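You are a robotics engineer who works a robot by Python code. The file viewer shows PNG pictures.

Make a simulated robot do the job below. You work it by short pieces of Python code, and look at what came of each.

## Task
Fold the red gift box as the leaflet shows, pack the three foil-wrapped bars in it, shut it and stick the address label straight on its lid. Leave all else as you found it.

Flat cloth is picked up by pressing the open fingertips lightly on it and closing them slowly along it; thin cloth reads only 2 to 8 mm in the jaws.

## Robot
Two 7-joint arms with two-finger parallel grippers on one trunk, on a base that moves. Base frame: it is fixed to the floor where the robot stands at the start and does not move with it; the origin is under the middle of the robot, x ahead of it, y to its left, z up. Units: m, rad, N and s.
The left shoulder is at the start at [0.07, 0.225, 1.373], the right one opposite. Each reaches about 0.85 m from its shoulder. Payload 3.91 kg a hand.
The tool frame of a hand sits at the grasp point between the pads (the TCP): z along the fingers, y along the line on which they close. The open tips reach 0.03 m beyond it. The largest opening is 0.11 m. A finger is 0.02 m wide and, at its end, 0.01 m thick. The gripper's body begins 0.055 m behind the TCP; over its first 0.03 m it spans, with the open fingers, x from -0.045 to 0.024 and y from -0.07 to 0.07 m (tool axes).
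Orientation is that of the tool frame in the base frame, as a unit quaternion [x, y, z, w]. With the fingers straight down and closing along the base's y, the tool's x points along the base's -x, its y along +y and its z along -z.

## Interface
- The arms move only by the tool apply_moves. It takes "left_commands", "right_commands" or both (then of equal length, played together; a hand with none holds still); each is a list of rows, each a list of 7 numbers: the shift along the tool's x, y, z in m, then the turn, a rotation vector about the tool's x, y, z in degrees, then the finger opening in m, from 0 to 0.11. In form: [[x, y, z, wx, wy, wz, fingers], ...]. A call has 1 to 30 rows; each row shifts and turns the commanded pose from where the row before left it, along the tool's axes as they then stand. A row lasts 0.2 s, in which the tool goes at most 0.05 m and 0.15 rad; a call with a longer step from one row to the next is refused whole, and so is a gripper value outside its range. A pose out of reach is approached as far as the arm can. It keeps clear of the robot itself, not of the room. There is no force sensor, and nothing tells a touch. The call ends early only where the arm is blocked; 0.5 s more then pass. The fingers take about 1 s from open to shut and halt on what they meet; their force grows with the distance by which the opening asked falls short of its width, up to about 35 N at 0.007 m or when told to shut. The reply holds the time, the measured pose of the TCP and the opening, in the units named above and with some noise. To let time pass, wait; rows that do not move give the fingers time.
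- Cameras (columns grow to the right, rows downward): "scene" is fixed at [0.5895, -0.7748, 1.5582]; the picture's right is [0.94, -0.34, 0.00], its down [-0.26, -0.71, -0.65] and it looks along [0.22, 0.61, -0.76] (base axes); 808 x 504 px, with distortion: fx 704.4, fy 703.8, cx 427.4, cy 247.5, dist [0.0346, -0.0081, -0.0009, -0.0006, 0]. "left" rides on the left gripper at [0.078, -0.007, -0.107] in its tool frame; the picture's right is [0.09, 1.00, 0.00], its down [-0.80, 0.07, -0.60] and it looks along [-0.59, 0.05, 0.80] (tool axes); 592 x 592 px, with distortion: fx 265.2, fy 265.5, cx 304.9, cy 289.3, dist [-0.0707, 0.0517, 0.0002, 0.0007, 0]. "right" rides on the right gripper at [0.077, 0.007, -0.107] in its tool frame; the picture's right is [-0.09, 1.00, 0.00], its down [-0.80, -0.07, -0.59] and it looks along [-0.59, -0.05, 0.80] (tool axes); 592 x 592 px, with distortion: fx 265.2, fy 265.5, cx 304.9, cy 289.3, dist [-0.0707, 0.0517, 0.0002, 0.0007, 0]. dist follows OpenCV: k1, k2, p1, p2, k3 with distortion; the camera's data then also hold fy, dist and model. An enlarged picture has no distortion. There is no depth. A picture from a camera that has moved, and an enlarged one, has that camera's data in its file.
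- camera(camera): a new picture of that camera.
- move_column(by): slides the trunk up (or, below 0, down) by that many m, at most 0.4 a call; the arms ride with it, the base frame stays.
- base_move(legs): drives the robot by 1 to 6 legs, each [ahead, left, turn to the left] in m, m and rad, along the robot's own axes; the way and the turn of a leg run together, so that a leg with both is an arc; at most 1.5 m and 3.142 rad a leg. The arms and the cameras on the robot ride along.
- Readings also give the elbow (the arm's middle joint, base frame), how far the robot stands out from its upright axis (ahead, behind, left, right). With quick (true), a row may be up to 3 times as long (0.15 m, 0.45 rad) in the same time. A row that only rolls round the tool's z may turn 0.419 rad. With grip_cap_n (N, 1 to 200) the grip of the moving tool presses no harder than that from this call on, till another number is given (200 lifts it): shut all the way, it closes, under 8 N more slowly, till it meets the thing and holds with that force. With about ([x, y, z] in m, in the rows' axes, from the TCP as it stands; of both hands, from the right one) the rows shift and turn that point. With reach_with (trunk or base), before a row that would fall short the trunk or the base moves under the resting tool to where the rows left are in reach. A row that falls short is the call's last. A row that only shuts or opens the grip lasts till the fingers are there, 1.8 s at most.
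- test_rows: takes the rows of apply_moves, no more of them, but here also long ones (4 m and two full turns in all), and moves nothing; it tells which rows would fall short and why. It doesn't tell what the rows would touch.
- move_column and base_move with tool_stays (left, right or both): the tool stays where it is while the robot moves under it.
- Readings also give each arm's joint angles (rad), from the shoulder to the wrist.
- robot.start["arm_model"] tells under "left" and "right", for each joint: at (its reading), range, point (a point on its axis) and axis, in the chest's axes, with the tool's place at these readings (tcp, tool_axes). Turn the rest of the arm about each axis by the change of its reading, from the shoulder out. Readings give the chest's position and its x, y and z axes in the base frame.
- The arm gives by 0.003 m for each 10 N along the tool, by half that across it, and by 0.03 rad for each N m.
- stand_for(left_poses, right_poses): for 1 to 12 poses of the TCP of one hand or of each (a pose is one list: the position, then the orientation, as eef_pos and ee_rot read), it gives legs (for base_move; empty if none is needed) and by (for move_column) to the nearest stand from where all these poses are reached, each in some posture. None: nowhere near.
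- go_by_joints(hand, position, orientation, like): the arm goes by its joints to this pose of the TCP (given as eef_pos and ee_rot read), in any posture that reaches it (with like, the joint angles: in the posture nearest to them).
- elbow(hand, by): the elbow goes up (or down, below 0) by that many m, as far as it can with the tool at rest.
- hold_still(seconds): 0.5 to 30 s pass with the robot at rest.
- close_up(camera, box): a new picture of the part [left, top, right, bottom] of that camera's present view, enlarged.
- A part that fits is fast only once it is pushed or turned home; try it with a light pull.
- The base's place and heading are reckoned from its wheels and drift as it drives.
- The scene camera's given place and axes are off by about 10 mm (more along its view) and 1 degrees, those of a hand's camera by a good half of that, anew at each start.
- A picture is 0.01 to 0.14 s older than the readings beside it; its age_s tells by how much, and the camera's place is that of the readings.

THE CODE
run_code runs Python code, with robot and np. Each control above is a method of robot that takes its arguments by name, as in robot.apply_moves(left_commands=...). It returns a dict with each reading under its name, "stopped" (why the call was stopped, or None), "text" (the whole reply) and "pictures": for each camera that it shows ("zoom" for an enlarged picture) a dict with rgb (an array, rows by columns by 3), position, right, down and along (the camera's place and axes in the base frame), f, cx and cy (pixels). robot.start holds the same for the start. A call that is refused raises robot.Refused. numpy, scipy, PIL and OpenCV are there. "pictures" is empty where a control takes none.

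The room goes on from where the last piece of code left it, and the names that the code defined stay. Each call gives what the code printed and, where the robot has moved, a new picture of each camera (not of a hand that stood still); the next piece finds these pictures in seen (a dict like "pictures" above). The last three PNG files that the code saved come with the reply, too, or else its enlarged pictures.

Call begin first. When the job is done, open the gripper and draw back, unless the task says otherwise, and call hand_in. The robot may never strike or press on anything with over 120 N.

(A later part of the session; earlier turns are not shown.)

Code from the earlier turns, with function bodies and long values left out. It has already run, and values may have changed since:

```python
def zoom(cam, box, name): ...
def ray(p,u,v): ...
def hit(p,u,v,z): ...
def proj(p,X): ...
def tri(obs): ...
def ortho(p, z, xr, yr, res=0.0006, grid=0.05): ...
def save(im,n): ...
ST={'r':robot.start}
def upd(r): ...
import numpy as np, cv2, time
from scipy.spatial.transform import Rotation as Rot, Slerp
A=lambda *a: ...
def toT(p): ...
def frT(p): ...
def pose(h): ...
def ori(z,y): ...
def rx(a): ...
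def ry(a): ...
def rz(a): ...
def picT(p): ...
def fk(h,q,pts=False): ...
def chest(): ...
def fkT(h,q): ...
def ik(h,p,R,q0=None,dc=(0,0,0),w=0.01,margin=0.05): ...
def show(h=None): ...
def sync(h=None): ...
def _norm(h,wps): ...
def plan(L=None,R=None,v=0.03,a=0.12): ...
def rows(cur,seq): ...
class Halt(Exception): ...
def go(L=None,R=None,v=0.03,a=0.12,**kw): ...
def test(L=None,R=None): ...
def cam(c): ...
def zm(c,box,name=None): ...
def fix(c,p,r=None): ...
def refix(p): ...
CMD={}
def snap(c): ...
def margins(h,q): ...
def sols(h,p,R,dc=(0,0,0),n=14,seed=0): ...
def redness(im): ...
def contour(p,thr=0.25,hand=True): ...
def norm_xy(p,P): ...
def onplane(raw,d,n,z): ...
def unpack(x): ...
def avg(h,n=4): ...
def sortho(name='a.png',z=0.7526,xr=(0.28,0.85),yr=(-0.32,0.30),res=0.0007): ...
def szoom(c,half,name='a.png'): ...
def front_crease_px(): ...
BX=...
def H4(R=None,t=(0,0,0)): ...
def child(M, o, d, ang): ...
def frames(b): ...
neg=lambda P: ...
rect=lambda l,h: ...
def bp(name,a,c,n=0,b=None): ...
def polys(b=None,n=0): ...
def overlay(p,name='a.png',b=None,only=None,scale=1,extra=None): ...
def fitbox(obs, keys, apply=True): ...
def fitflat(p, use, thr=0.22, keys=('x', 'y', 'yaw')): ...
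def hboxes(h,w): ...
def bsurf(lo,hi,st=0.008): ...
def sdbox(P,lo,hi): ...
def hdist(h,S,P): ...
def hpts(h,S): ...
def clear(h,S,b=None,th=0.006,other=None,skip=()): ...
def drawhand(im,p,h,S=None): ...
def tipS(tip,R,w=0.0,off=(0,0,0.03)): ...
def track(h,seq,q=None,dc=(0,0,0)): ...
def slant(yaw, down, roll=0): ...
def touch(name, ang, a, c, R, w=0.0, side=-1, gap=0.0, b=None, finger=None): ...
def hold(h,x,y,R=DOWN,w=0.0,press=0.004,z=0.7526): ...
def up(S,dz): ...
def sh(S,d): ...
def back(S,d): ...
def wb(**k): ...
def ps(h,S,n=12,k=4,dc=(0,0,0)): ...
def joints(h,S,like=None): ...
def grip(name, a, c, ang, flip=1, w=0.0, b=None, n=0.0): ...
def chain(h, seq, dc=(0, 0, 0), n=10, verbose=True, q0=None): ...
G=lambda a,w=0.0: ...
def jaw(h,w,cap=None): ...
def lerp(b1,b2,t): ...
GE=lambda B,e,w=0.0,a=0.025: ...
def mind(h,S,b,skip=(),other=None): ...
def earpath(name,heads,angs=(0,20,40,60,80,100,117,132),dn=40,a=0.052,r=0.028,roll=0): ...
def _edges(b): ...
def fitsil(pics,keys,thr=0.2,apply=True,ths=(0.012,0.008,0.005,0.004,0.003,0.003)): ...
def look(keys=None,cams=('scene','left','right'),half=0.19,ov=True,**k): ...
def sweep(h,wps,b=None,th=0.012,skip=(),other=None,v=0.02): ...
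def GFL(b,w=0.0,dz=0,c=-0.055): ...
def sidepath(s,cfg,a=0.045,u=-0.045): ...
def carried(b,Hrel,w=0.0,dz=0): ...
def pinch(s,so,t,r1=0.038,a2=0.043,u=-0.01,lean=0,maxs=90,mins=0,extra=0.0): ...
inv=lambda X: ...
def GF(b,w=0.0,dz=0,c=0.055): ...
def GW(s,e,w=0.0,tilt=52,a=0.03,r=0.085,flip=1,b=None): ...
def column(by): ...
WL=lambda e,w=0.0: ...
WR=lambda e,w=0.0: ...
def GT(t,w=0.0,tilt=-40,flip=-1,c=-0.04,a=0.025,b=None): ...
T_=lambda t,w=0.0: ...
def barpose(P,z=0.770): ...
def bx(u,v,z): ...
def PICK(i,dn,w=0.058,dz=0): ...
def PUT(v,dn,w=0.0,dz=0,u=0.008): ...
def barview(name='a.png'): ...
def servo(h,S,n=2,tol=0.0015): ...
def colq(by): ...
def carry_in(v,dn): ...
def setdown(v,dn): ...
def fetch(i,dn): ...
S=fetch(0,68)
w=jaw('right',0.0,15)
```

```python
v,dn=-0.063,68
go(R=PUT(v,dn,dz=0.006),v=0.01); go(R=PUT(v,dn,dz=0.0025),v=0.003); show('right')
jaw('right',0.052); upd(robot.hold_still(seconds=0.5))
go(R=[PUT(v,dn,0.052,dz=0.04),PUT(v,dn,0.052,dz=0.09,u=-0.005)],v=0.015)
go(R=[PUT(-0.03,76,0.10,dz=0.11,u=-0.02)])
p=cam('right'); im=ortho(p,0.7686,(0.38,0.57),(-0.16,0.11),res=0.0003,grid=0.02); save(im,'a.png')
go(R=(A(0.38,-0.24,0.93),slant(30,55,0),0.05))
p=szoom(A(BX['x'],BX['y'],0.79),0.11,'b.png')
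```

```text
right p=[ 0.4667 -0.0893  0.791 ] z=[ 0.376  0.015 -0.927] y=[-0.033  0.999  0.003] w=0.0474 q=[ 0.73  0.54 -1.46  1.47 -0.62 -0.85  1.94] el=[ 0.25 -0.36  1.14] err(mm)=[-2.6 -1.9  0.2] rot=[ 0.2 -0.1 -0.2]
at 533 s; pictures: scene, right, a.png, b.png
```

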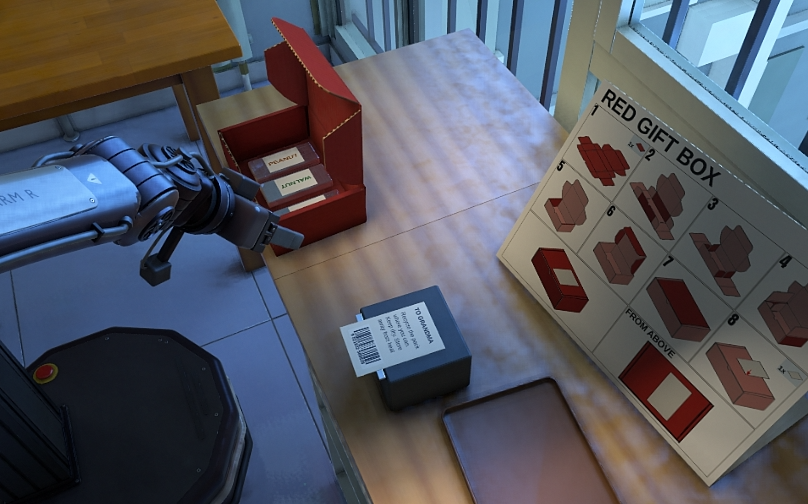

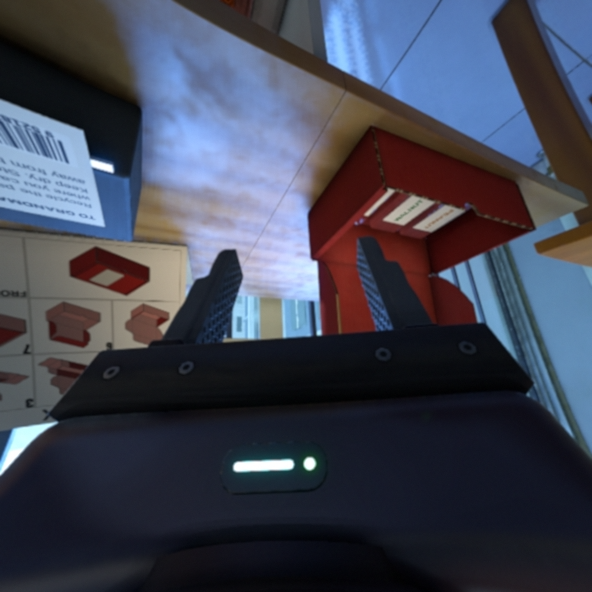

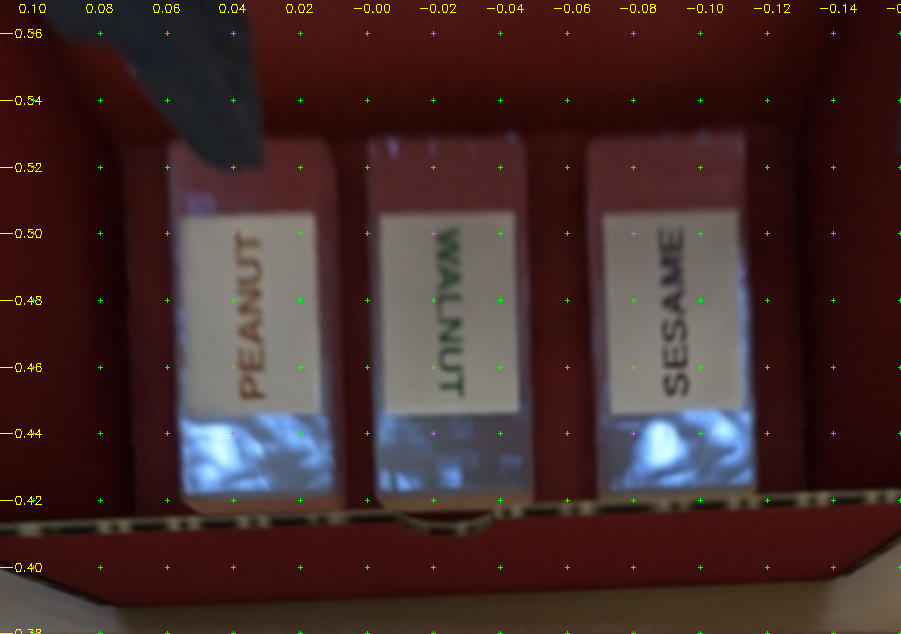

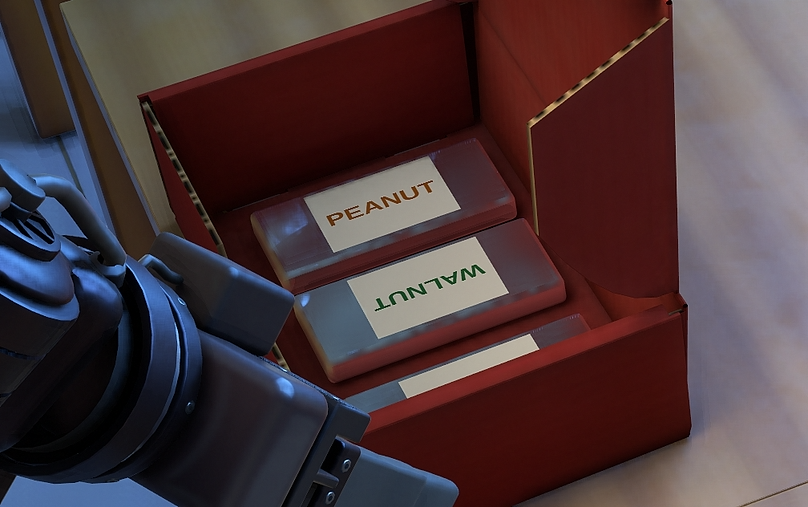

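```python
P=look(['x','y','yaw','lid','tuck'],ov=False)
def lidS(phi,tau,sl=None,w=None,d1=0.028,a2=0.04,v=0.035,lean=0):
    b=wb(B=90,lid=90-phi,tuck=tau); f=frames(b)
    P1=(f['lid']@A(0.143-d1,v,-0.0013,1))[:3]; P2=(f['tuck']@A(a2,v,-0.0013,1))[:3]; K=(f['lid']@A(0.1443,v,-0.0013,1))[:3]
    Uv=f['floor'][:3,0]; d=P1-P2
    if sl is None: sl=90-np.degrees(np.arctan2(d[2],d@Uv))
    R=slant(b['yaw'],sl,-90); y=R.apply([0,1,0]); y=y*np.sign(y@Uv); z=R.apply([0,0,1])
    if phi>sl: P1=K+z*d1
    if w is None: w=(P1-P2)@y
    R2=Rot.from_rotvec(-y*np.radians(lean))*R
    if R2.apply([0,0,1])@f['floor'][:3,1]<-1e-6: R2=Rot.from_rotvec(y*np.radians(lean))*R
    return tipS(P1-y*w/2+(-z*0.01*np.sin(np.radians(lean)) if phi<=sl else 0),R2,w),b,sl
def GFL2(b,w=0.0): return grip('F',0.05,-0.073,45,1,w,b=b)
print('holder',clear('left',GFL2(BX,0.02),th=0.01))
cfgA=[(96,72,0.018),(86,72,0.02),(76,72,0.024),(66,74,0.026),(57,76,0.028),(49,78,0.028)]
SA=[]
for phi,sl,d1 in cfgA:
    S,b,_=lidS(phi,56,sl,0.095,d1,lean=15); SA.append(S); print(phi,np.round(S[0],3),clear('right',S,b,th=0.008,other=GFL2(BX)),clear('left',GFL2(BX),b,th=0.012,skip=('F','sL','hL','iL','eFL')))
SB=[]
for phi,tau in ((40,60),(36,75),(33,90),(31,104),(26,104),(21,102)):
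    S,b,sl=lidS(phi,tau); SB.append(S); print(phi,tau,round(sl),round(S[2],4),np.round(S[0],3),clear('right',S,b,th=0.008),np.round((np.linalg.inv(frames(b)['floor'])@np.r_[bp('tuck',0.065,0,b=b),1])[:3],4))
for dz in (0,0.08): chain('right',SA+SB,(0,0,dz),n=6)
BS=touch('B',None,0.035,0.06,slant(BX['yaw']-97,42,-90),b=wb(B=90)); print(BS[0],clear('left',BS,wb(B=90,lid=45),th=0.012,other=SB[0]))
for dz in (0,-0.06): chain('left',[BS],(0,0,dz),n=6)
print(chest()[0])
```

```text
{'x': 0.4697, 'y': -0.0274, 'yaw': 2.4, 'lid': -7.3, 'tuck': 57.1} n [301, 330, 293] rms 1.14
holder ['tipP-F 9', 'finP-eFL 5', 'finP-sL 3', 'finP-hL -1', 'finP-iL -1']
96 [0.51  0.002 0.961] ['tipM-lid 0', 'tipM-tuck 0'] []
86 [0.486 0.001 0.96 ] ['tipM-lid 0', 'tipM-tuck 0'] ['body-wL 12']
76 [ 0.462 -0.     0.953] ['tipM-lid 0', 'tipM-tuck 0'] ['body-wL 4']
66 [ 0.442 -0.001  0.947] ['tipM-lid 0', 'tipM-tuck 4'] ['body-wL 4']
57 [ 0.427 -0.002  0.939] ['tipM-lid 0'] ['body-wL 4']
49 [ 0.415 -0.002  0.931] ['tipM-lid 0'] ['body-wL 5']
40 60 94 0.0605 [0.427 0.006 0.929] ['tipM-lid 0', 'tipP-tuck 0'] [-0.0968  0.      0.1407]
36 75 81 0.056 [0.417 0.005 0.916] ['tipM-lid -0', 'tipP-tuck 0'] [-0.0924 -0.      0.1141]
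33 90 68 0.0506 [0.412 0.005 0.905] ['tipM-lid -0', 'tipP-tuck -0'] [-0.0815 -0.      0.0944]
31 104 57 0.0449 [0.409 0.005 0.895] ['tipM-lid -0', 'tipP-tuck 0'] [-0.0678  0.      0.0825]
26 104 52 0.0449 [0.403 0.005 0.884] ['tipM-lid 0', 'tipP-tuck -0'] [-0.0682  0.      0.0701]
21 102 48 0.0458 [0.398 0.005 0.872] ['tipP-F 5', 'tipM-lid -0', 'tipP-tuck 0'] [-0.0699  0.      0.058 ]
bad 0.0 margin 0.27 [ 1.57  0.37 -2.03  1.64 -0.76 -0.21  1.14] [ 1.36 -0.03 -2.3   1.72 -1.01 -1.03  1.76]
bad 0.0 margin 0.25 [ 0.16 -0.07 -0.32  1.48 -0.49 -1.24 -0.83] [ 0.47  0.35 -1.7   1.48  0.65 -1.05 -0.5 ]
[0.5548 0.0584 0.8064] ['tipM-B 0', 'finP-eBL 7', 'finM-lid 3', 'finP-wL 8', 'finP-sL 6', 'finP-hL 10', 'finP-iL 10']
bad 0.0 margin 0.41 [ 1.02  0.17 -1.87  0.45 -0.56  0.86  2.05] [ 1.02  0.17 -1.87  0.45 -0.56  0.86  2.05]
bad 0.0 margin 0.69 [ 1.08  0.37 -1.64  0.79 -0.78  0.64  1.97] [ 1.08  0.37 -1.64  0.79 -0.78  0.64  1.97]
[ 0.0032 -0.0003  1.3382]
at 533 s; pictures: 648_zoom.png
```

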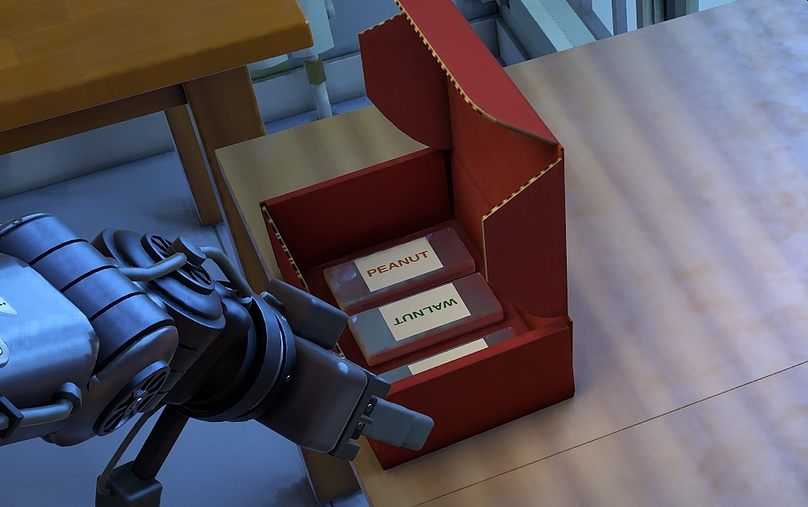

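```python
G0=GFL(BX,0.03); sweep('left',[back(G0,0.09),G0],th=0.008,other=CMD['right'])
go(L=back(G0,0.09)); go(L=G0,v=0.015); print(jaw('left',0.0,200))
Hrel=(np.linalg.inv(frames(BX)['floor'])@H4(CMD['left'][1],CMD['left'][0]))
b1=wb(x=0.484,y=-0.035,yaw=14)
go(L=[carried(lerp(BX,b1,t),Hrel) for t in (0.33,0.66,1)],v=0.008,a=0.05); BX.update(b1)
jaw('left',0.025); go(L=back(CMD['left'],0.06))
P=look(['x','y','yaw','lid','tuck'],ov=False)
for r,c,t in ((0.055,-0.075,45),(0.053,-0.072,43),(0.056,-0.077,42),(0.052,-0.07,45),(0.054,-0.072,48)):
    S=grip('F',r,c,t,1,0.003); print(r,c,t,clear('left',S,th=0.008,skip=('F',)),[clear('left',S,wb(lid=l),th=0.012,skip=('F','sL','hL','iL','eFL')) for l in (14,28,41)])
```

```text
sweep left 16 []
0.0028
{'x': 0.4864, 'y': -0.0336, 'yaw': 14.0, 'lid': -7.6, 'tuck': 65.4} n [295, 189, 283] rms 1.26
0.055 -0.075 45 ['finP-eFL 6', 'finP-sL 5', 'finP-hL 1', 'finP-iL 1'] [['body-wL 6'], ['body-wL 6'], ['body-wL 8']]
0.053 -0.072 43 ['finP-sL 8', 'finP-hL 3', 'finP-iL 3'] [['body-wL 0'], ['body-wL 0'], ['bump-tuck 8', 'body-wL 2']]
0.056 -0.077 42 ['finP-eFL 7', 'finP-sL 7', 'finP-hL 2', 'finP-iL 2'] [['body-wL 4'], ['body-wL 4'], ['bump-tuck 8', 'body-wL 6']]
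0.052 -0.07 45 ['finM-eFL 8', 'finP-sL 7', 'finP-hL 2', 'finP-iL 2'] [['body-wL 1'], ['body-wL 1'], ['bump-tuck 11', 'body-wL 2']]
0.054 -0.072 48 ['finP-eFL 6', 'finP-sL 4', 'finP-hL 0', 'finP-iL 0'] [['body-wL 7'], ['body-wL 7'], ['body-wL 8']]
at 542 s; pictures: scene, right, left, 661_zoom.png
```

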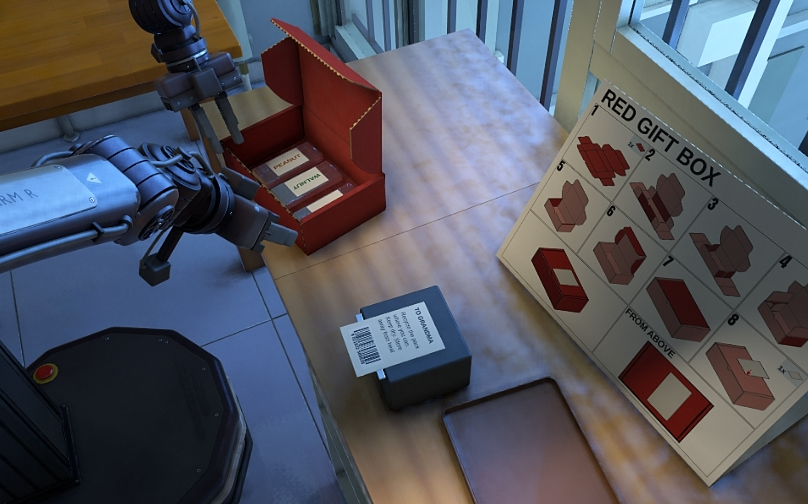

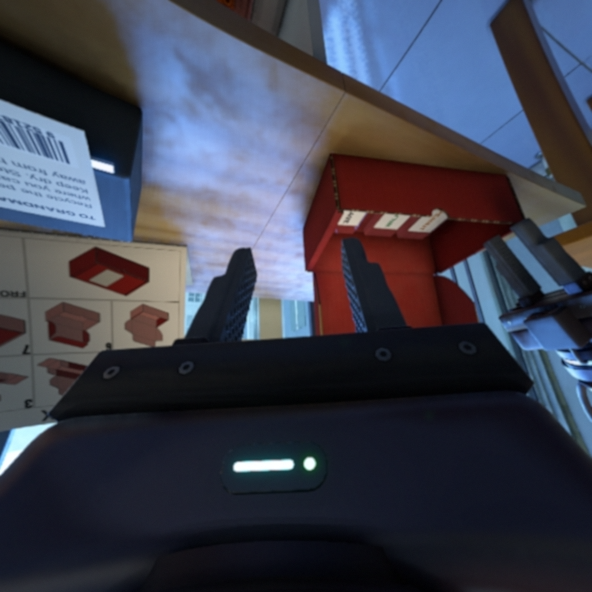

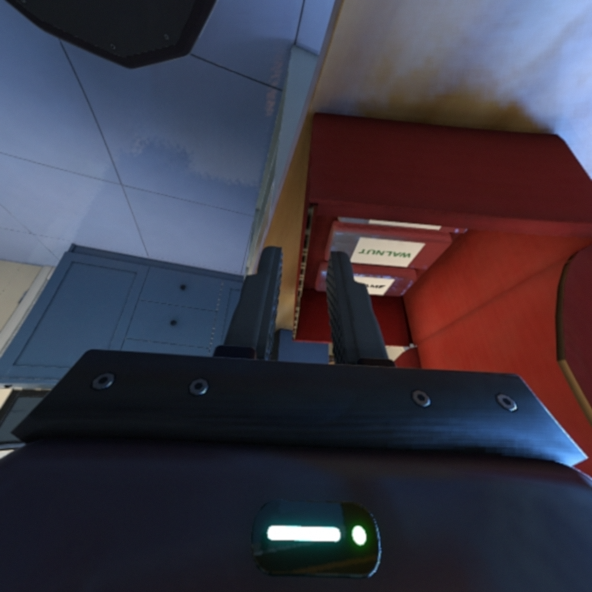

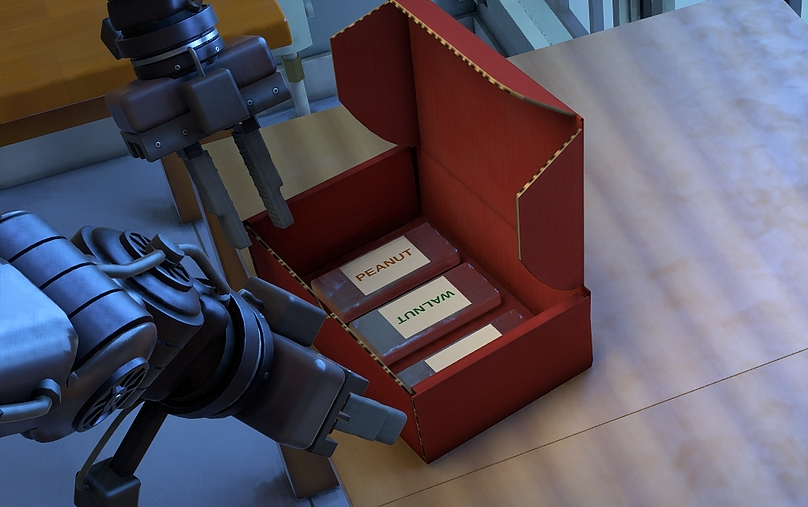

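```python
BX['tuck']=57
ax=frames(BX)['floor'][:3,:3]; U,V=ax[:,0],ax[:,1]
ST0=touch('F',None,0.045,-0.035,slant(BX['yaw']-50,25,0),gap=0.001)
print(ST0[0],clear('left',ST0,th=0.012))
SA=[lidS(phi,57,sl,0.095,d1,v=0.01,lean=12)[0] for phi,sl,d1 in cfgA]
S0_=sh(lidS(97,57,72,0.105,0.018,v=0.01,lean=12)[0],U*0.012)
pre=back(S0_,0.085)
go(L=[(A(0.34,0.17,0.90),slant(-40,45,0),0.0),back(ST0,0.04)]); go(L=ST0,v=0.008)
mid=(A(0.42,-0.2,1.05),slant(25,60,-45),0.105)
sweep('right',[mid,pre,S0_],th=0.012,other=ST0)
test(R=[mid,pre,S0_]+SA)
```

```text
[ 0.372  -0.0045  0.809 ] ['tipP-F 1']
sweep right 22 [(11.0, 'tipM-lid', 20), (1.0, 'body-tuck', 21)]
every row is in reach
at 547 s; pictures: scene, left
```

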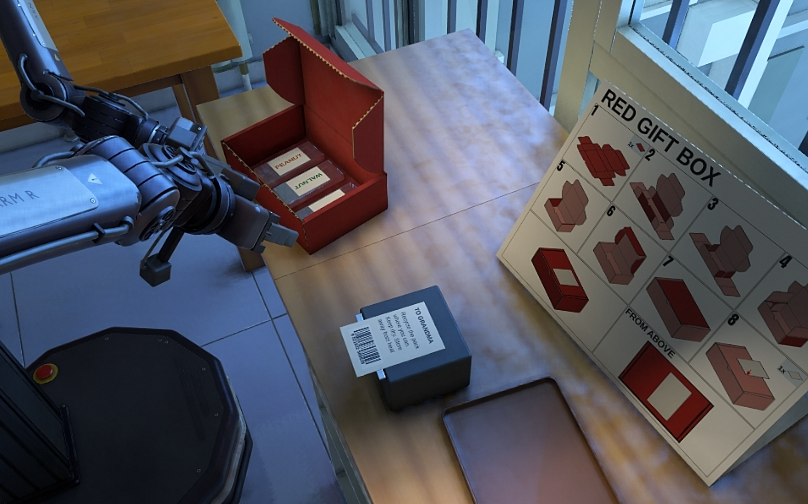

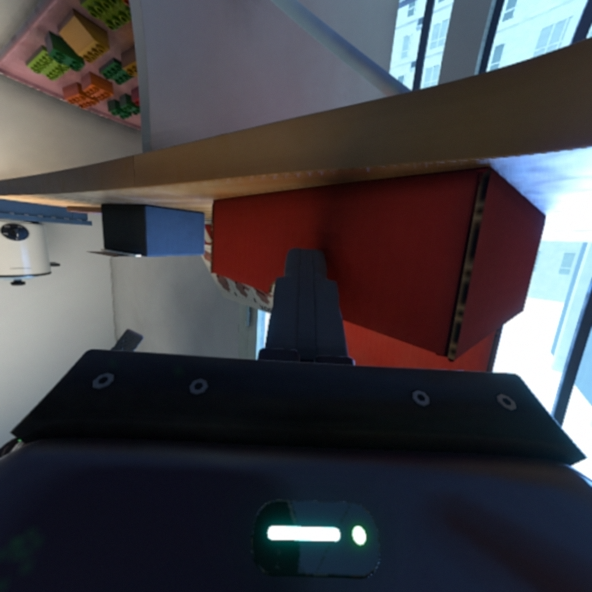

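```python
P=look(['x','y','yaw','lid'],cams=('scene','right'),ov=False)
cfgA=[(97,72,0.013),(86,72,0.018),(76,72,0.024),(66,74,0.026),(57,76,0.028),(49,78,0.028)]
SA=[lidS(phi,57,sl,0.095,d1,v=0.01,lean=12)[0] for phi,sl,d1 in cfgA]
yj=SA[0][1].apply([0,1,0]); yj*=np.sign(yj@U)
S0_=sh(SA[0],yj*0.012); pre=back(S0_,0.085); mid=(A(0.42,-0.2,1.05),slant(25,60,-45),0.095)
sweep('right',[mid,pre,S0_],th=0.012,other=ST0)
go(R=[mid,pre]); go(R=S0_,v=0.015); show('right')
go(R=SA[:3],v=0.008); show()
p=szoom(A(BX['x'],BX['y'],0.84),0.14,'a.png')
```

```text
{'x': 0.4903, 'y': -0.0336, 'yaw': 14.3, 'lid': -7.2} n [320, 281] rms 1.23
sweep right 22 [(12.0, 'tipM-lid', 21), (9.0, 'body-tuck', 21)]
right p=[ 0.5405 -0.0191  0.97  ] z=[ 0.245  0.279 -0.929] y=[-0.921 -0.231 -0.313] w=0.0945 q=[ 1.24  0.47 -1.51  1.51 -1.06 -0.33  0.61] el=[ 0.33 -0.34  1.25] err(mm)=[-1.  -2.5  0.1] rot=[ 0.2 -0.2 -0.2]
left p=[ 0.3763 -0.0019  0.808 ] z=[ 0.736 -0.528 -0.424] y=[0.584 0.812 0.002] w=0.0001 q=[ 0.39  0.56 -1.77  1.52  0.76 -0.25  0.74] el=[0.17 0.37 1.09] err(mm)=[ 4.3  2.6 -1. ] rot=[ 0.1 -0.   0.3]
right p=[ 0.4808 -0.0329  0.9534] z=[ 0.251  0.279 -0.927] y=[-0.92  -0.229 -0.318] w=0.0950 q=[ 1.17  0.59 -1.52  1.74 -1.03 -0.44  0.68] el=[ 0.31 -0.38  1.24] err(mm)=[-2.1 -1.3  0.4] rot=[ 0.3 -0.5 -0.3]
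at 555 s; pictures: scene, right, a.png
```

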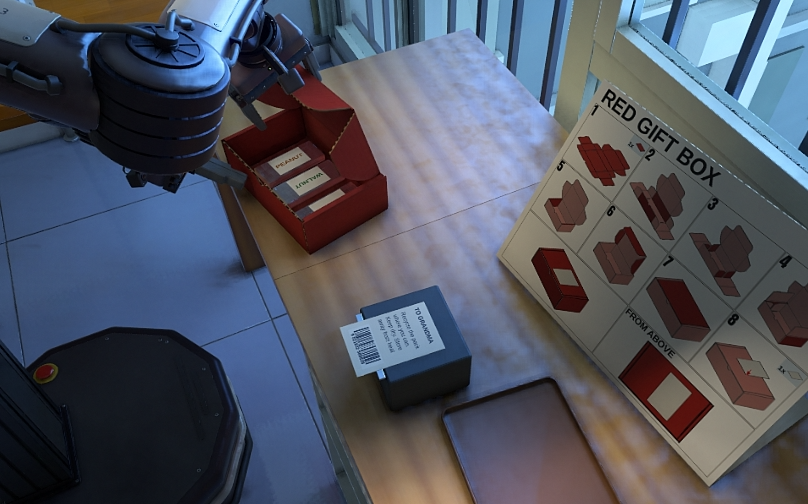

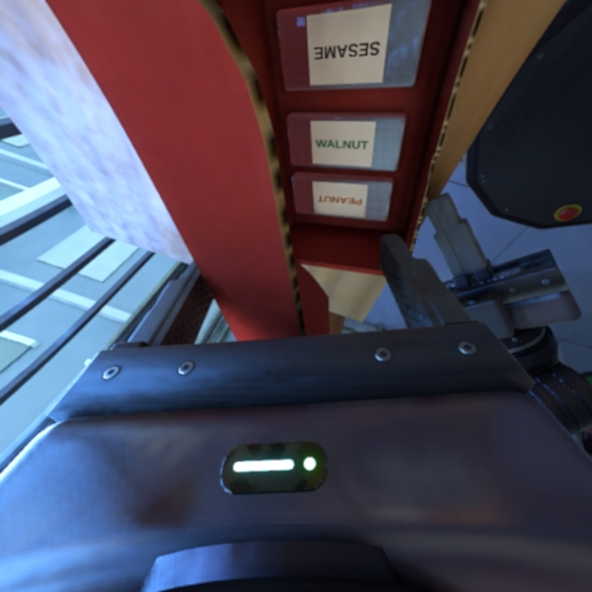

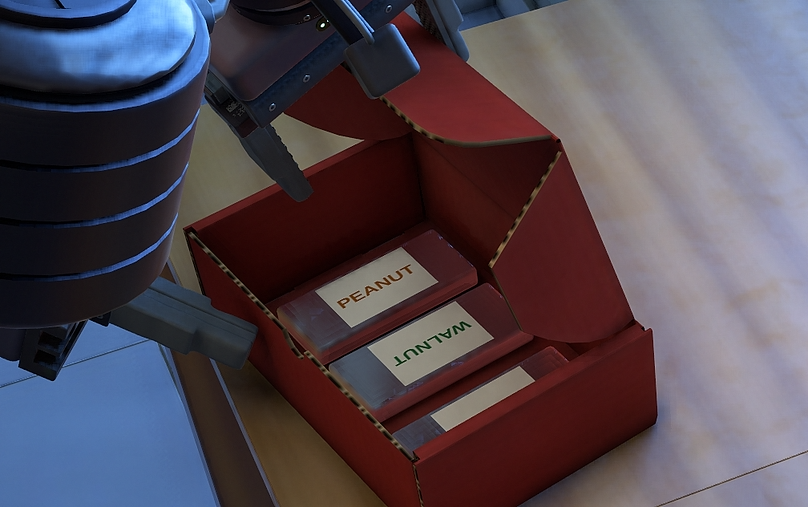

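```python
go(R=SA[3],v=0.005); show('right'); p1=szoom(bx(0.04,-0.06,0.08),0.07,None)
go(R=SA[4],v=0.005); show('right'); p2=szoom(bx(0.04,-0.06,0.08),0.07,None)
save(np.vstack([p1['rgb'],p2['rgb']]),'a.png')
p=zm('right',[220,190,440,345],'b.png')
```

```text
right p=[ 0.4615 -0.0388  0.9485] z=[ 0.219  0.271 -0.937] y=[-0.93  -0.234 -0.285] w=0.0952 q=[ 1.15  0.61 -1.52  1.78 -1.05 -0.44  0.71] el=[ 0.31 -0.38  1.24] err(mm)=[-1.7 -2.2  1.7] rot=[ 0.2 -0.5 -0.2]
right p=[ 0.4523 -0.0415  0.9431] z=[ 0.206  0.264 -0.942] y=[-0.937 -0.223 -0.268] w=0.0959 q=[ 1.13  0.62 -1.53  1.8  -1.06 -0.45  0.73] el=[ 0.3  -0.38  1.23] err(mm)=[ 3.1 -1.3  4.6] rot=[ 0.4 -1.5 -0.9]
at 557 s; pictures: scene, right, a.png, b.png
```

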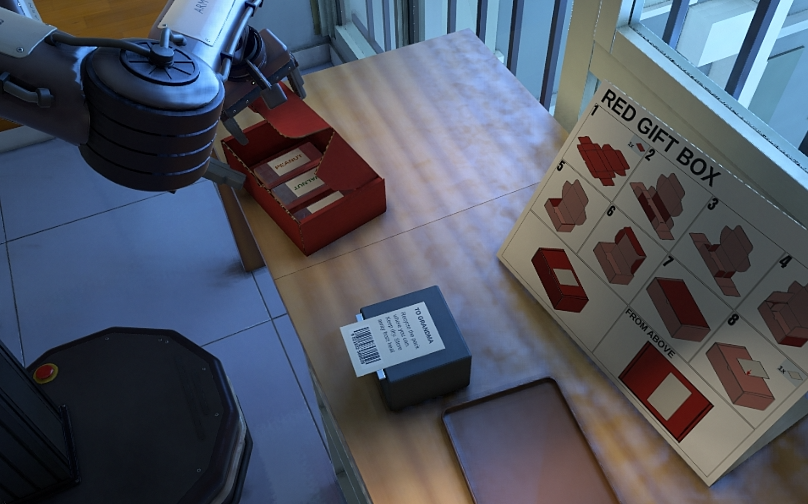

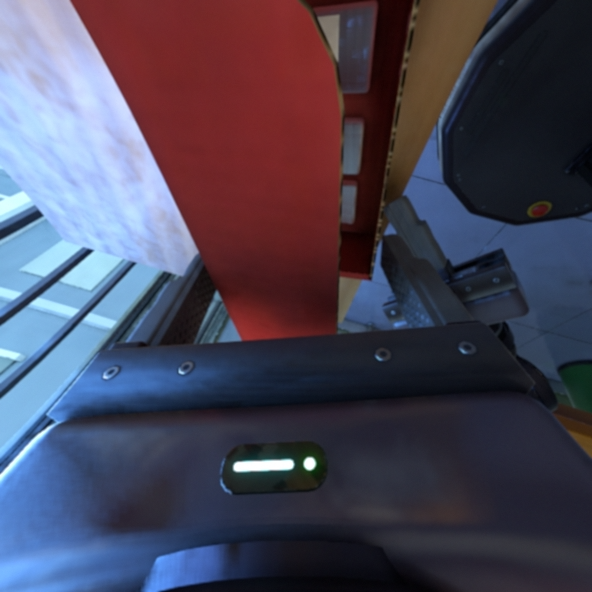

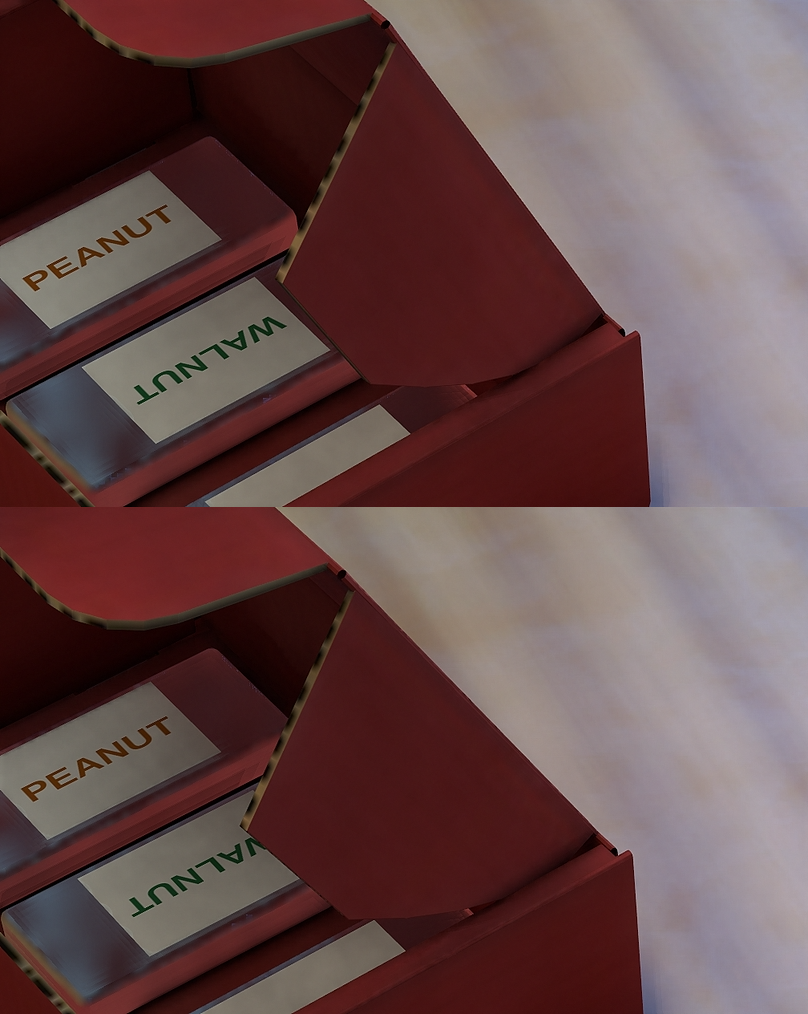

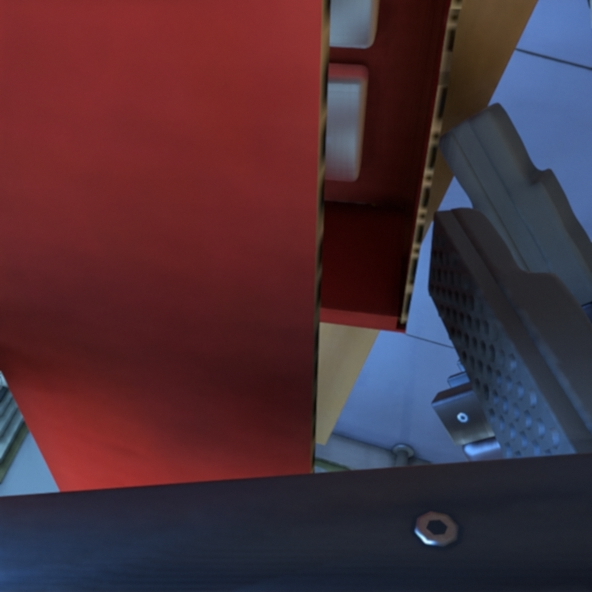

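```python
p=szoom(bx(0.05,-0.108,0.075),0.028,'b.png')
BX['lid']=30
P=[szoom(A(BX['x'],BX['y'],0.82),0.14,None),cam('right'),cam('left')]
b=fitsil(P,['x','y','yaw','pitch','z','lid','tuck'],apply=False); overlay(P[0],'a.png',b)
```

```text
{'x': 0.4891, 'y': -0.0345, 'yaw': 12.1, 'pitch': -0.1, 'z': 0.7499, 'lid': 26.7, 'tuck': 65.9} n [287, 142, 225] rms 1.05
at 557 s; pictures: b.png, a.png
```

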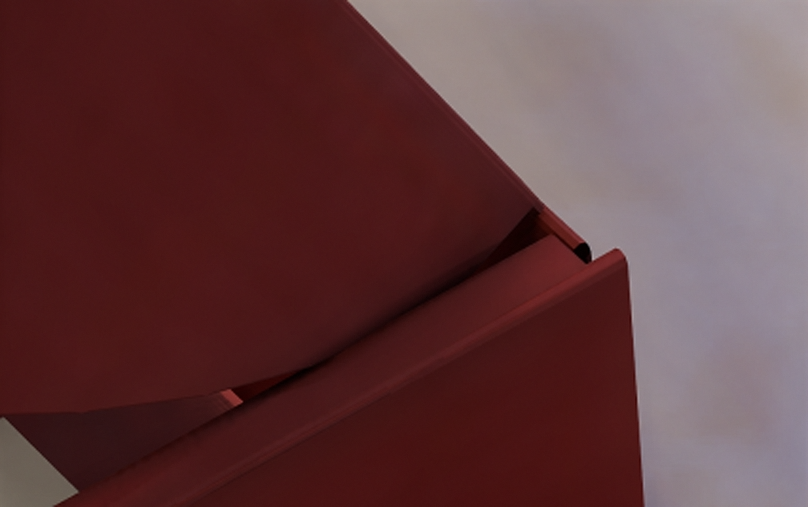

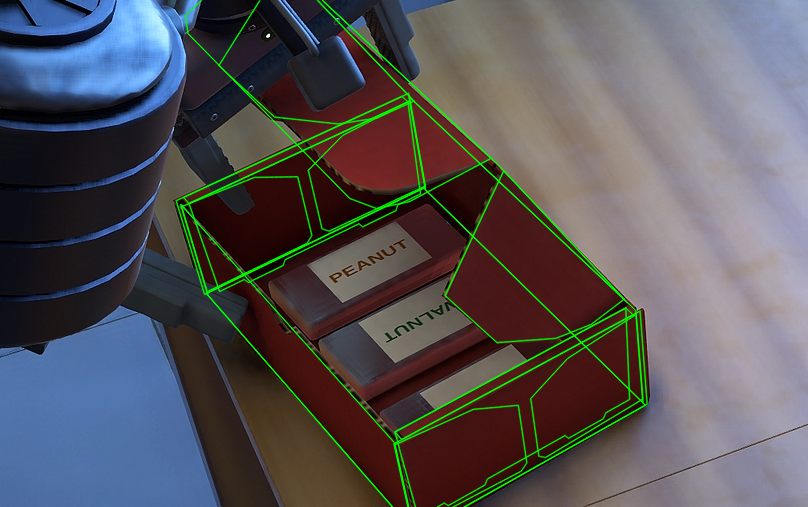

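```python
go(R=[SA[3],SA[2],SA[1],SA[0],S0_],v=0.008); go(R=[pre,(A(0.44,-0.22,1.02),slant(40,55,-30),0.06)])
go(L=[back(ST0,0.04),(A(0.35,0.14,0.92),slant(-45,50,-10),0.03)])
BX.update(x=0.489,y=-0.0345,yaw=12.1,lid=-3,tuck=57)
P=look(['x','y','yaw','B','lid','tuck','wL','wR'])
```

```text
{'x': 0.4886, 'y': -0.0357, 'yaw': 12.5, 'B': 89.9, 'lid': 6.9, 'tuck': 31.1, 'wL': 85.8, 'wR': 113.4} n [290, 242, 288] rms 1.22
at 566 s; pictures: scene, right, left, a.png
```

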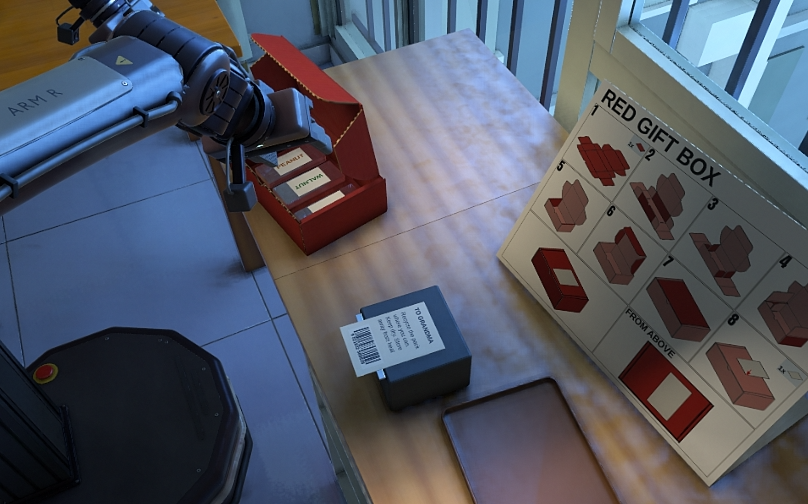

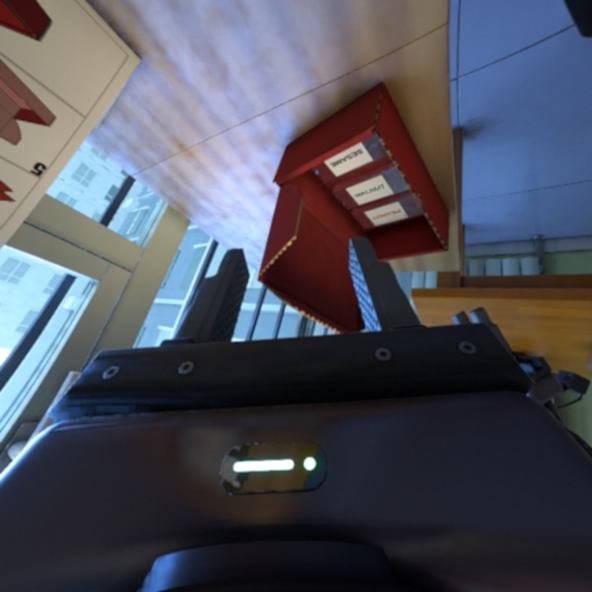

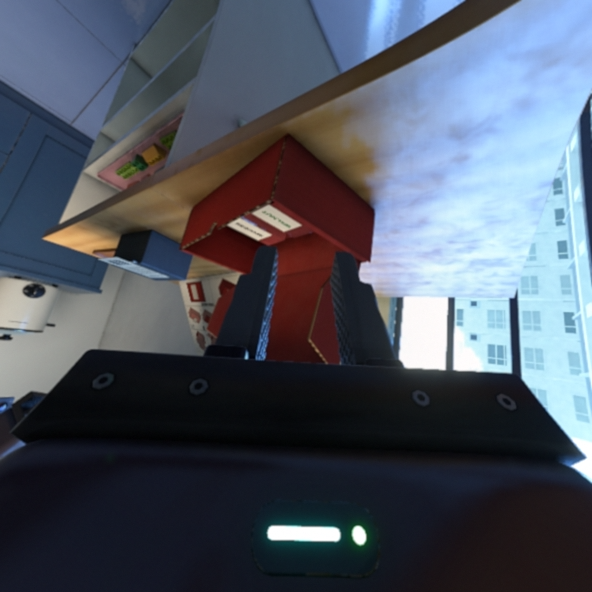

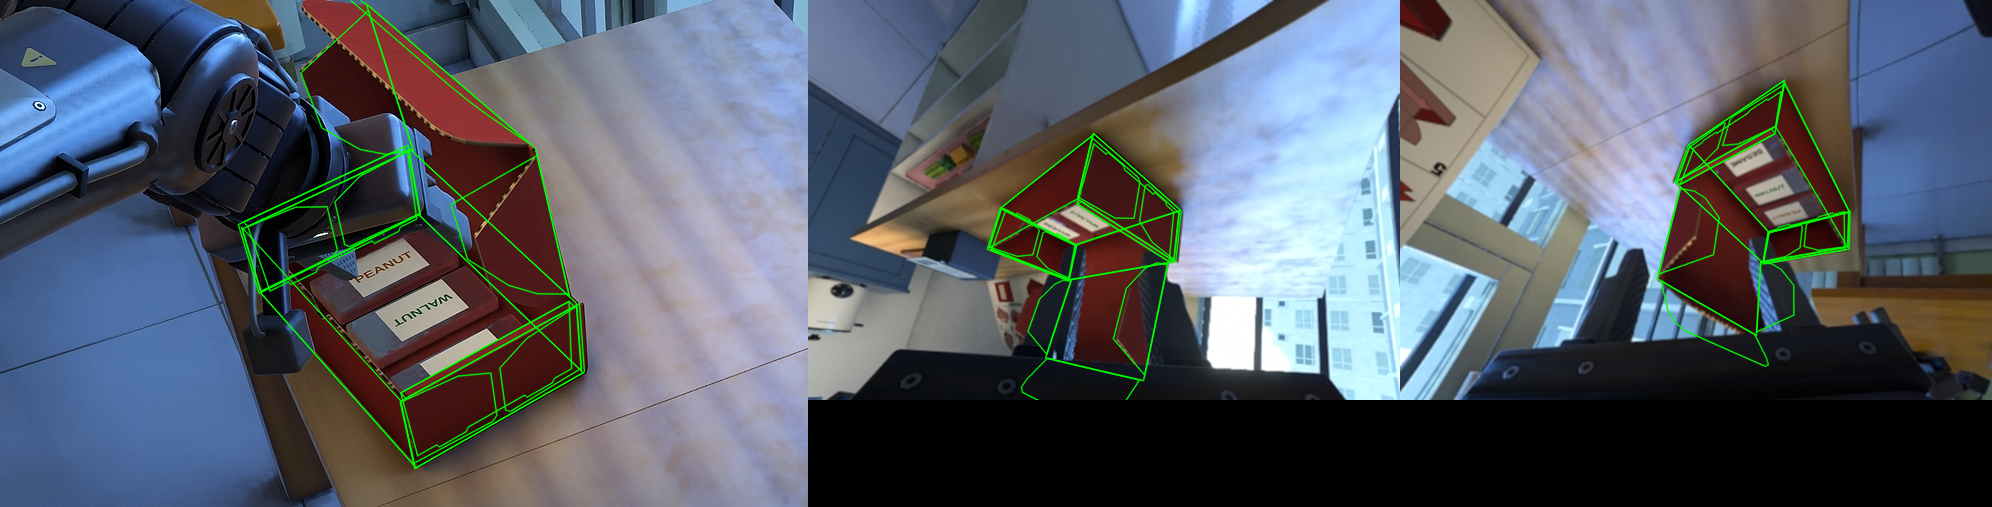

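```python
BX.update(tuck=57,wR=82,wL=85)
ps_=P[0]
fitbox([(ps_,477,235,'wR',0.062,0.115),(ps_,533,152,'wR',0,0.137),(P[2],298,233,'wR',0.062,0.115),(ps_,303,67,'wL',0.062,-0.115),(P[1],322,287,'wL',0.062,-0.115),(ps_,439,131,'tuck',0.065,-0.079)],['wR','wL','tuck','lid'])
def wingpinch(s,e,hd=105,dn=38,a=0.046,r=0.088,extra=0.0,b=None):
    g=1 if s=='R' else -1; bb=dict(b or BX); bb['w'+s]=e; f=frames(bb)
    R=slant(bb['yaw']+g*hd,dn,0); y=R.apply([0,1,0]); nl=-f['lid'][:3,2]; sg=np.sign(y@nl)   # sg*y points behind the lid
    w=0.04
    for i in range(4):
        S=touch('w'+s,None,a,g*r,R,w,b=bb,finger=-sg)
        Vv=R.apply(np.array([[x,sg*w/2,0.03] for x in (-0.01,0.01)]))+S[0]
        w+=(0.0013+extra-((Vv-f['lid'][:3,3])@nl).min())/abs(y@nl)
    return (S[0],R,w),bb
bt=wb(yaw=-5,x=0.478,y=-0.02)
for e in (80,95,108,120,133):
    S,b=wingpinch('R',e,b=bt); print(e,np.round(S[0],3),round(S[2],4),clear('right',S,b,th=0.012,other=GFL(bt)))
chain('right',[wingpinch('R',e,b=bt)[0] for e in (80,133)],q0=np.array(ST['r']['right_joint angles']));
```

```text
{'wR': 79.5, 'wL': 70.3, 'tuck': 46.8, 'lid': 10.3} res mm [ 8.6  7.4  3.2 11.4 42.8 10.3]
80 [ 0.513 -0.16   0.92 ] 0.0428 ['tipM-lid 0', 'tipM-wR 0']
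95 [ 0.512 -0.148  0.919] 0.0456 ['tipM-lid 0', 'tipM-wR 1']
108 [ 0.513 -0.139  0.919] 0.0457 ['tipM-lid 0', 'tipP-wR 1']
120 [ 0.515 -0.13   0.919] 0.0436 ['tipM-lid 0', 'tipP-wR 1']
133 [ 0.518 -0.121  0.92 ] 0.0389 ['tipM-lid 0', 'tipP-wR 1']
bad 0.0 margin 0.68 [ 1.2   0.71 -1.77  1.11 -0.78  0.82  0.35] [ 1.19  0.65 -1.74  1.11 -0.76  0.76  0.4 ]
at 566 s; pictures: none, as the robot has not moved
```

```python
BX.update(tuck=57,wR=82,wL=85,lid=7)
go(R=(A(0.43,-0.27,0.98),slant(70,45,0),0.06))
G0=GFL(BX,0.03); sweep('left',[back(G0,0.09),G0],th=0.008,other=CMD['right'])
go(L=back(G0,0.09)); go(L=G0,v=0.015); print(jaw('left',0.0,200))
Hrel=(np.linalg.inv(frames(BX)['floor'])@H4(CMD['left'][1],CMD['left'][0]))
b1=wb(x=0.48,y=-0.02,yaw=-5)
go(L=[carried(lerp(BX,b1,t),Hrel) for t in (0.25,0.5,0.75,1)],v=0.008,a=0.05); BX.update(b1); HF=CMD['left']
P=look(['x','y','yaw','lid'],cams=('scene','right'),half=0.17); save(P[0]['rgb'],'b.png')
pr=zm('right',[200,60,480,340],'c.png')
```

```text
sweep left 11 [(1.0, 'body-wL', 6)]
0.0026
{'x': 0.4846, 'y': -0.0178, 'yaw': -4.9, 'lid': 6.6} n [250, 274] rms 1.12
at 574 s; pictures: scene, right, left, a.png, b.png, c.png
```

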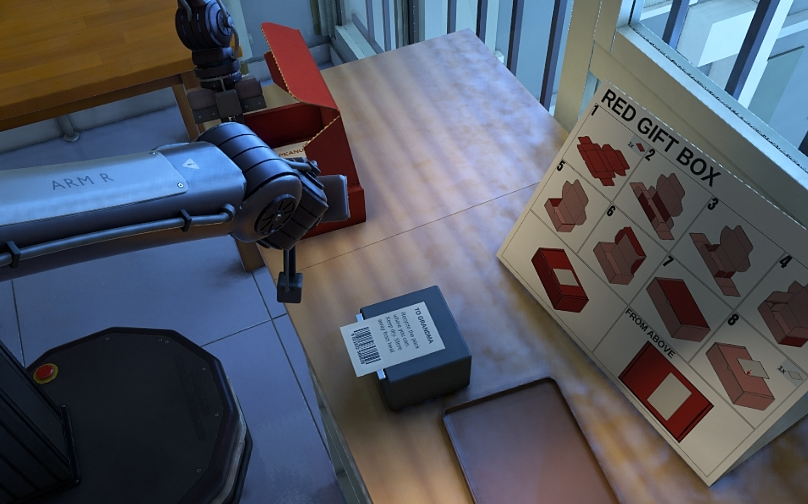

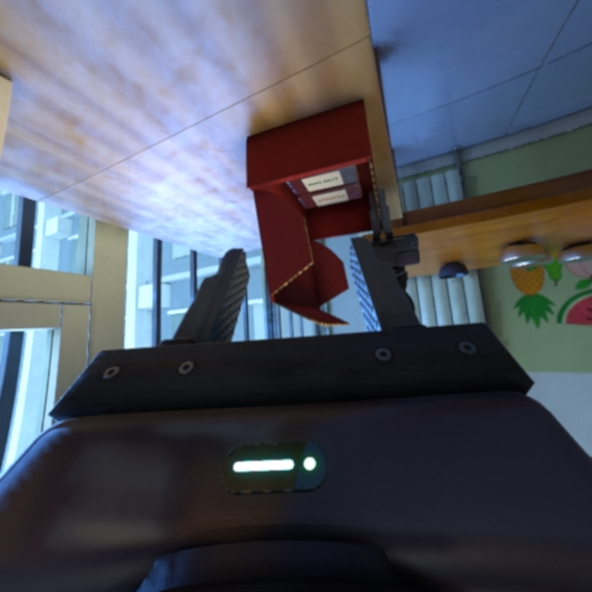

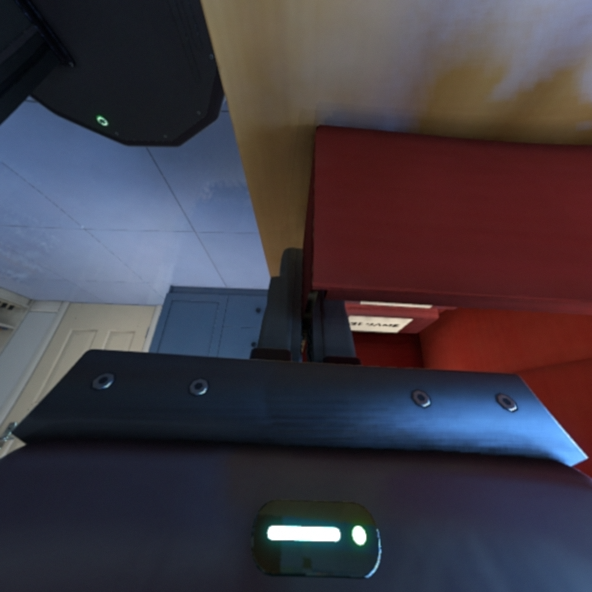

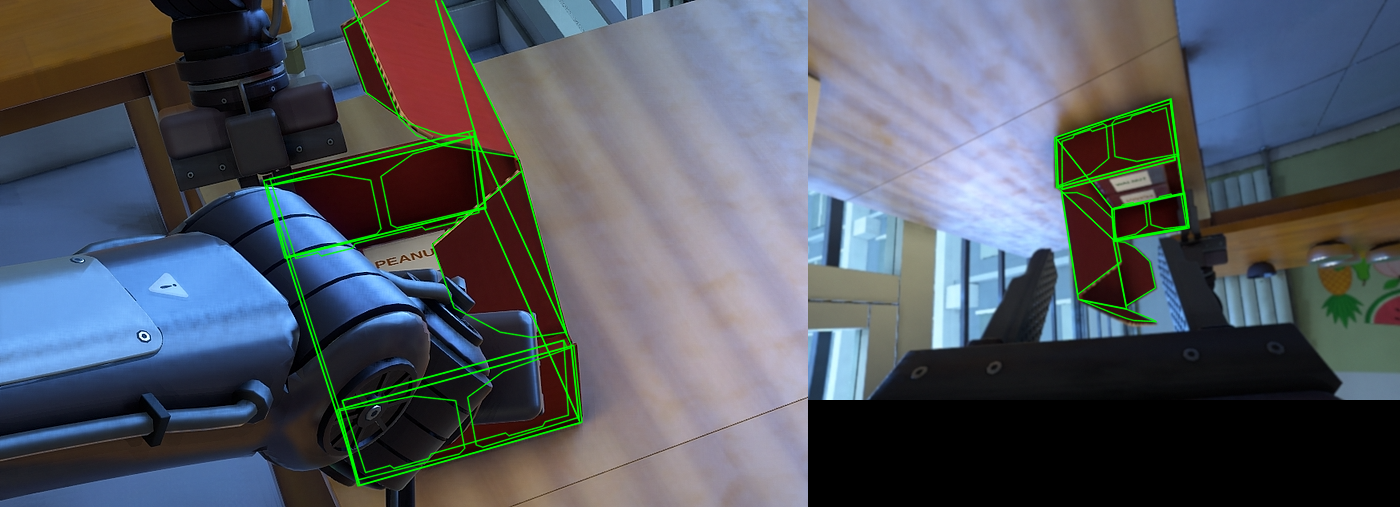

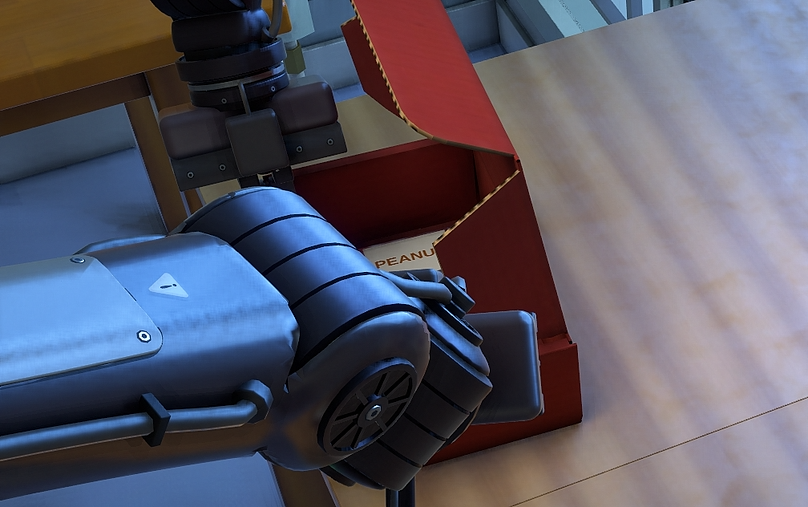

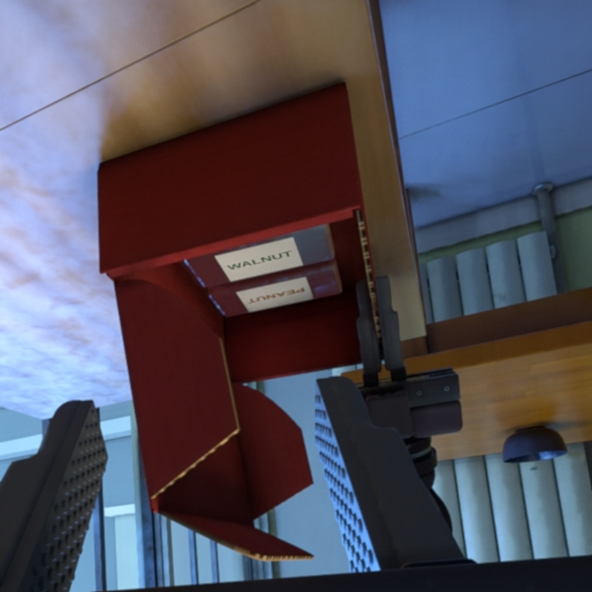

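```python
WP=[wingpinch('R',e)[0] for e in (80,95,108,120,128,134)]
W=0.044; 
def fixw(S,w,sg):
    y=S[1].apply([0,1,0]); return (S[0]+y*sg*(w-S[2])/2,S[1],w)
sg=np.sign(WP[0][1].apply([0,1,0])@(-frames(BX)['lid'][:3,2]))
WP=[fixw(S,0.046,sg) for S in WP[:4]]+[fixw(WP[4],0.0425,sg),WP[5]]; print([round(S[2],4) for S in WP])
pre=back(fixw(WP[0],0.046,sg),0.04)
sweep('right',[pre,WP[0]],th=0.01,other=HF)
go(R=pre); servo('right',back(WP[0],0.012)); 
for S in WP: go(R=S,v=0.02)
upd(robot.hold_still(seconds=0.5)); show('right')
c1=zm('right',[200,140,420,345]); s1=szoom(bx(0.05,-0.08,0.15),0.08,'b.png')
go(R=[WP[3],WP[1],WP[0],back(WP[0],0.07)],v=0.015)
c2=zm('right',[200,100,440,345]); BX['wR']=90
save(np.hstack([c1['rgb'],overlay(c2,None,only=['wR','lid','hR'])]),'a.png')
```

```text
[0.046, 0.046, 0.046, 0.046, 0.0425, np.float64(0.0383)]
sweep right 9 [(3.0, 'tipM-lid', 8), (2.0, 'tipP-wR', 8)]
right p=[ 0.528  -0.119   0.9254] z=[-0.135  0.779 -0.613] y=[-0.985 -0.173 -0.003] w=0.0382 q=[ 1.13  0.65 -1.58  1.09 -0.9   0.7   0.31] el=[ 0.3  -0.39  1.23] err(mm)=[-2.3 -1.1  1.7] rot=[ 0.3 -0.1 -0.2]
at 585 s; pictures: scene, right, b.png, a.png
```

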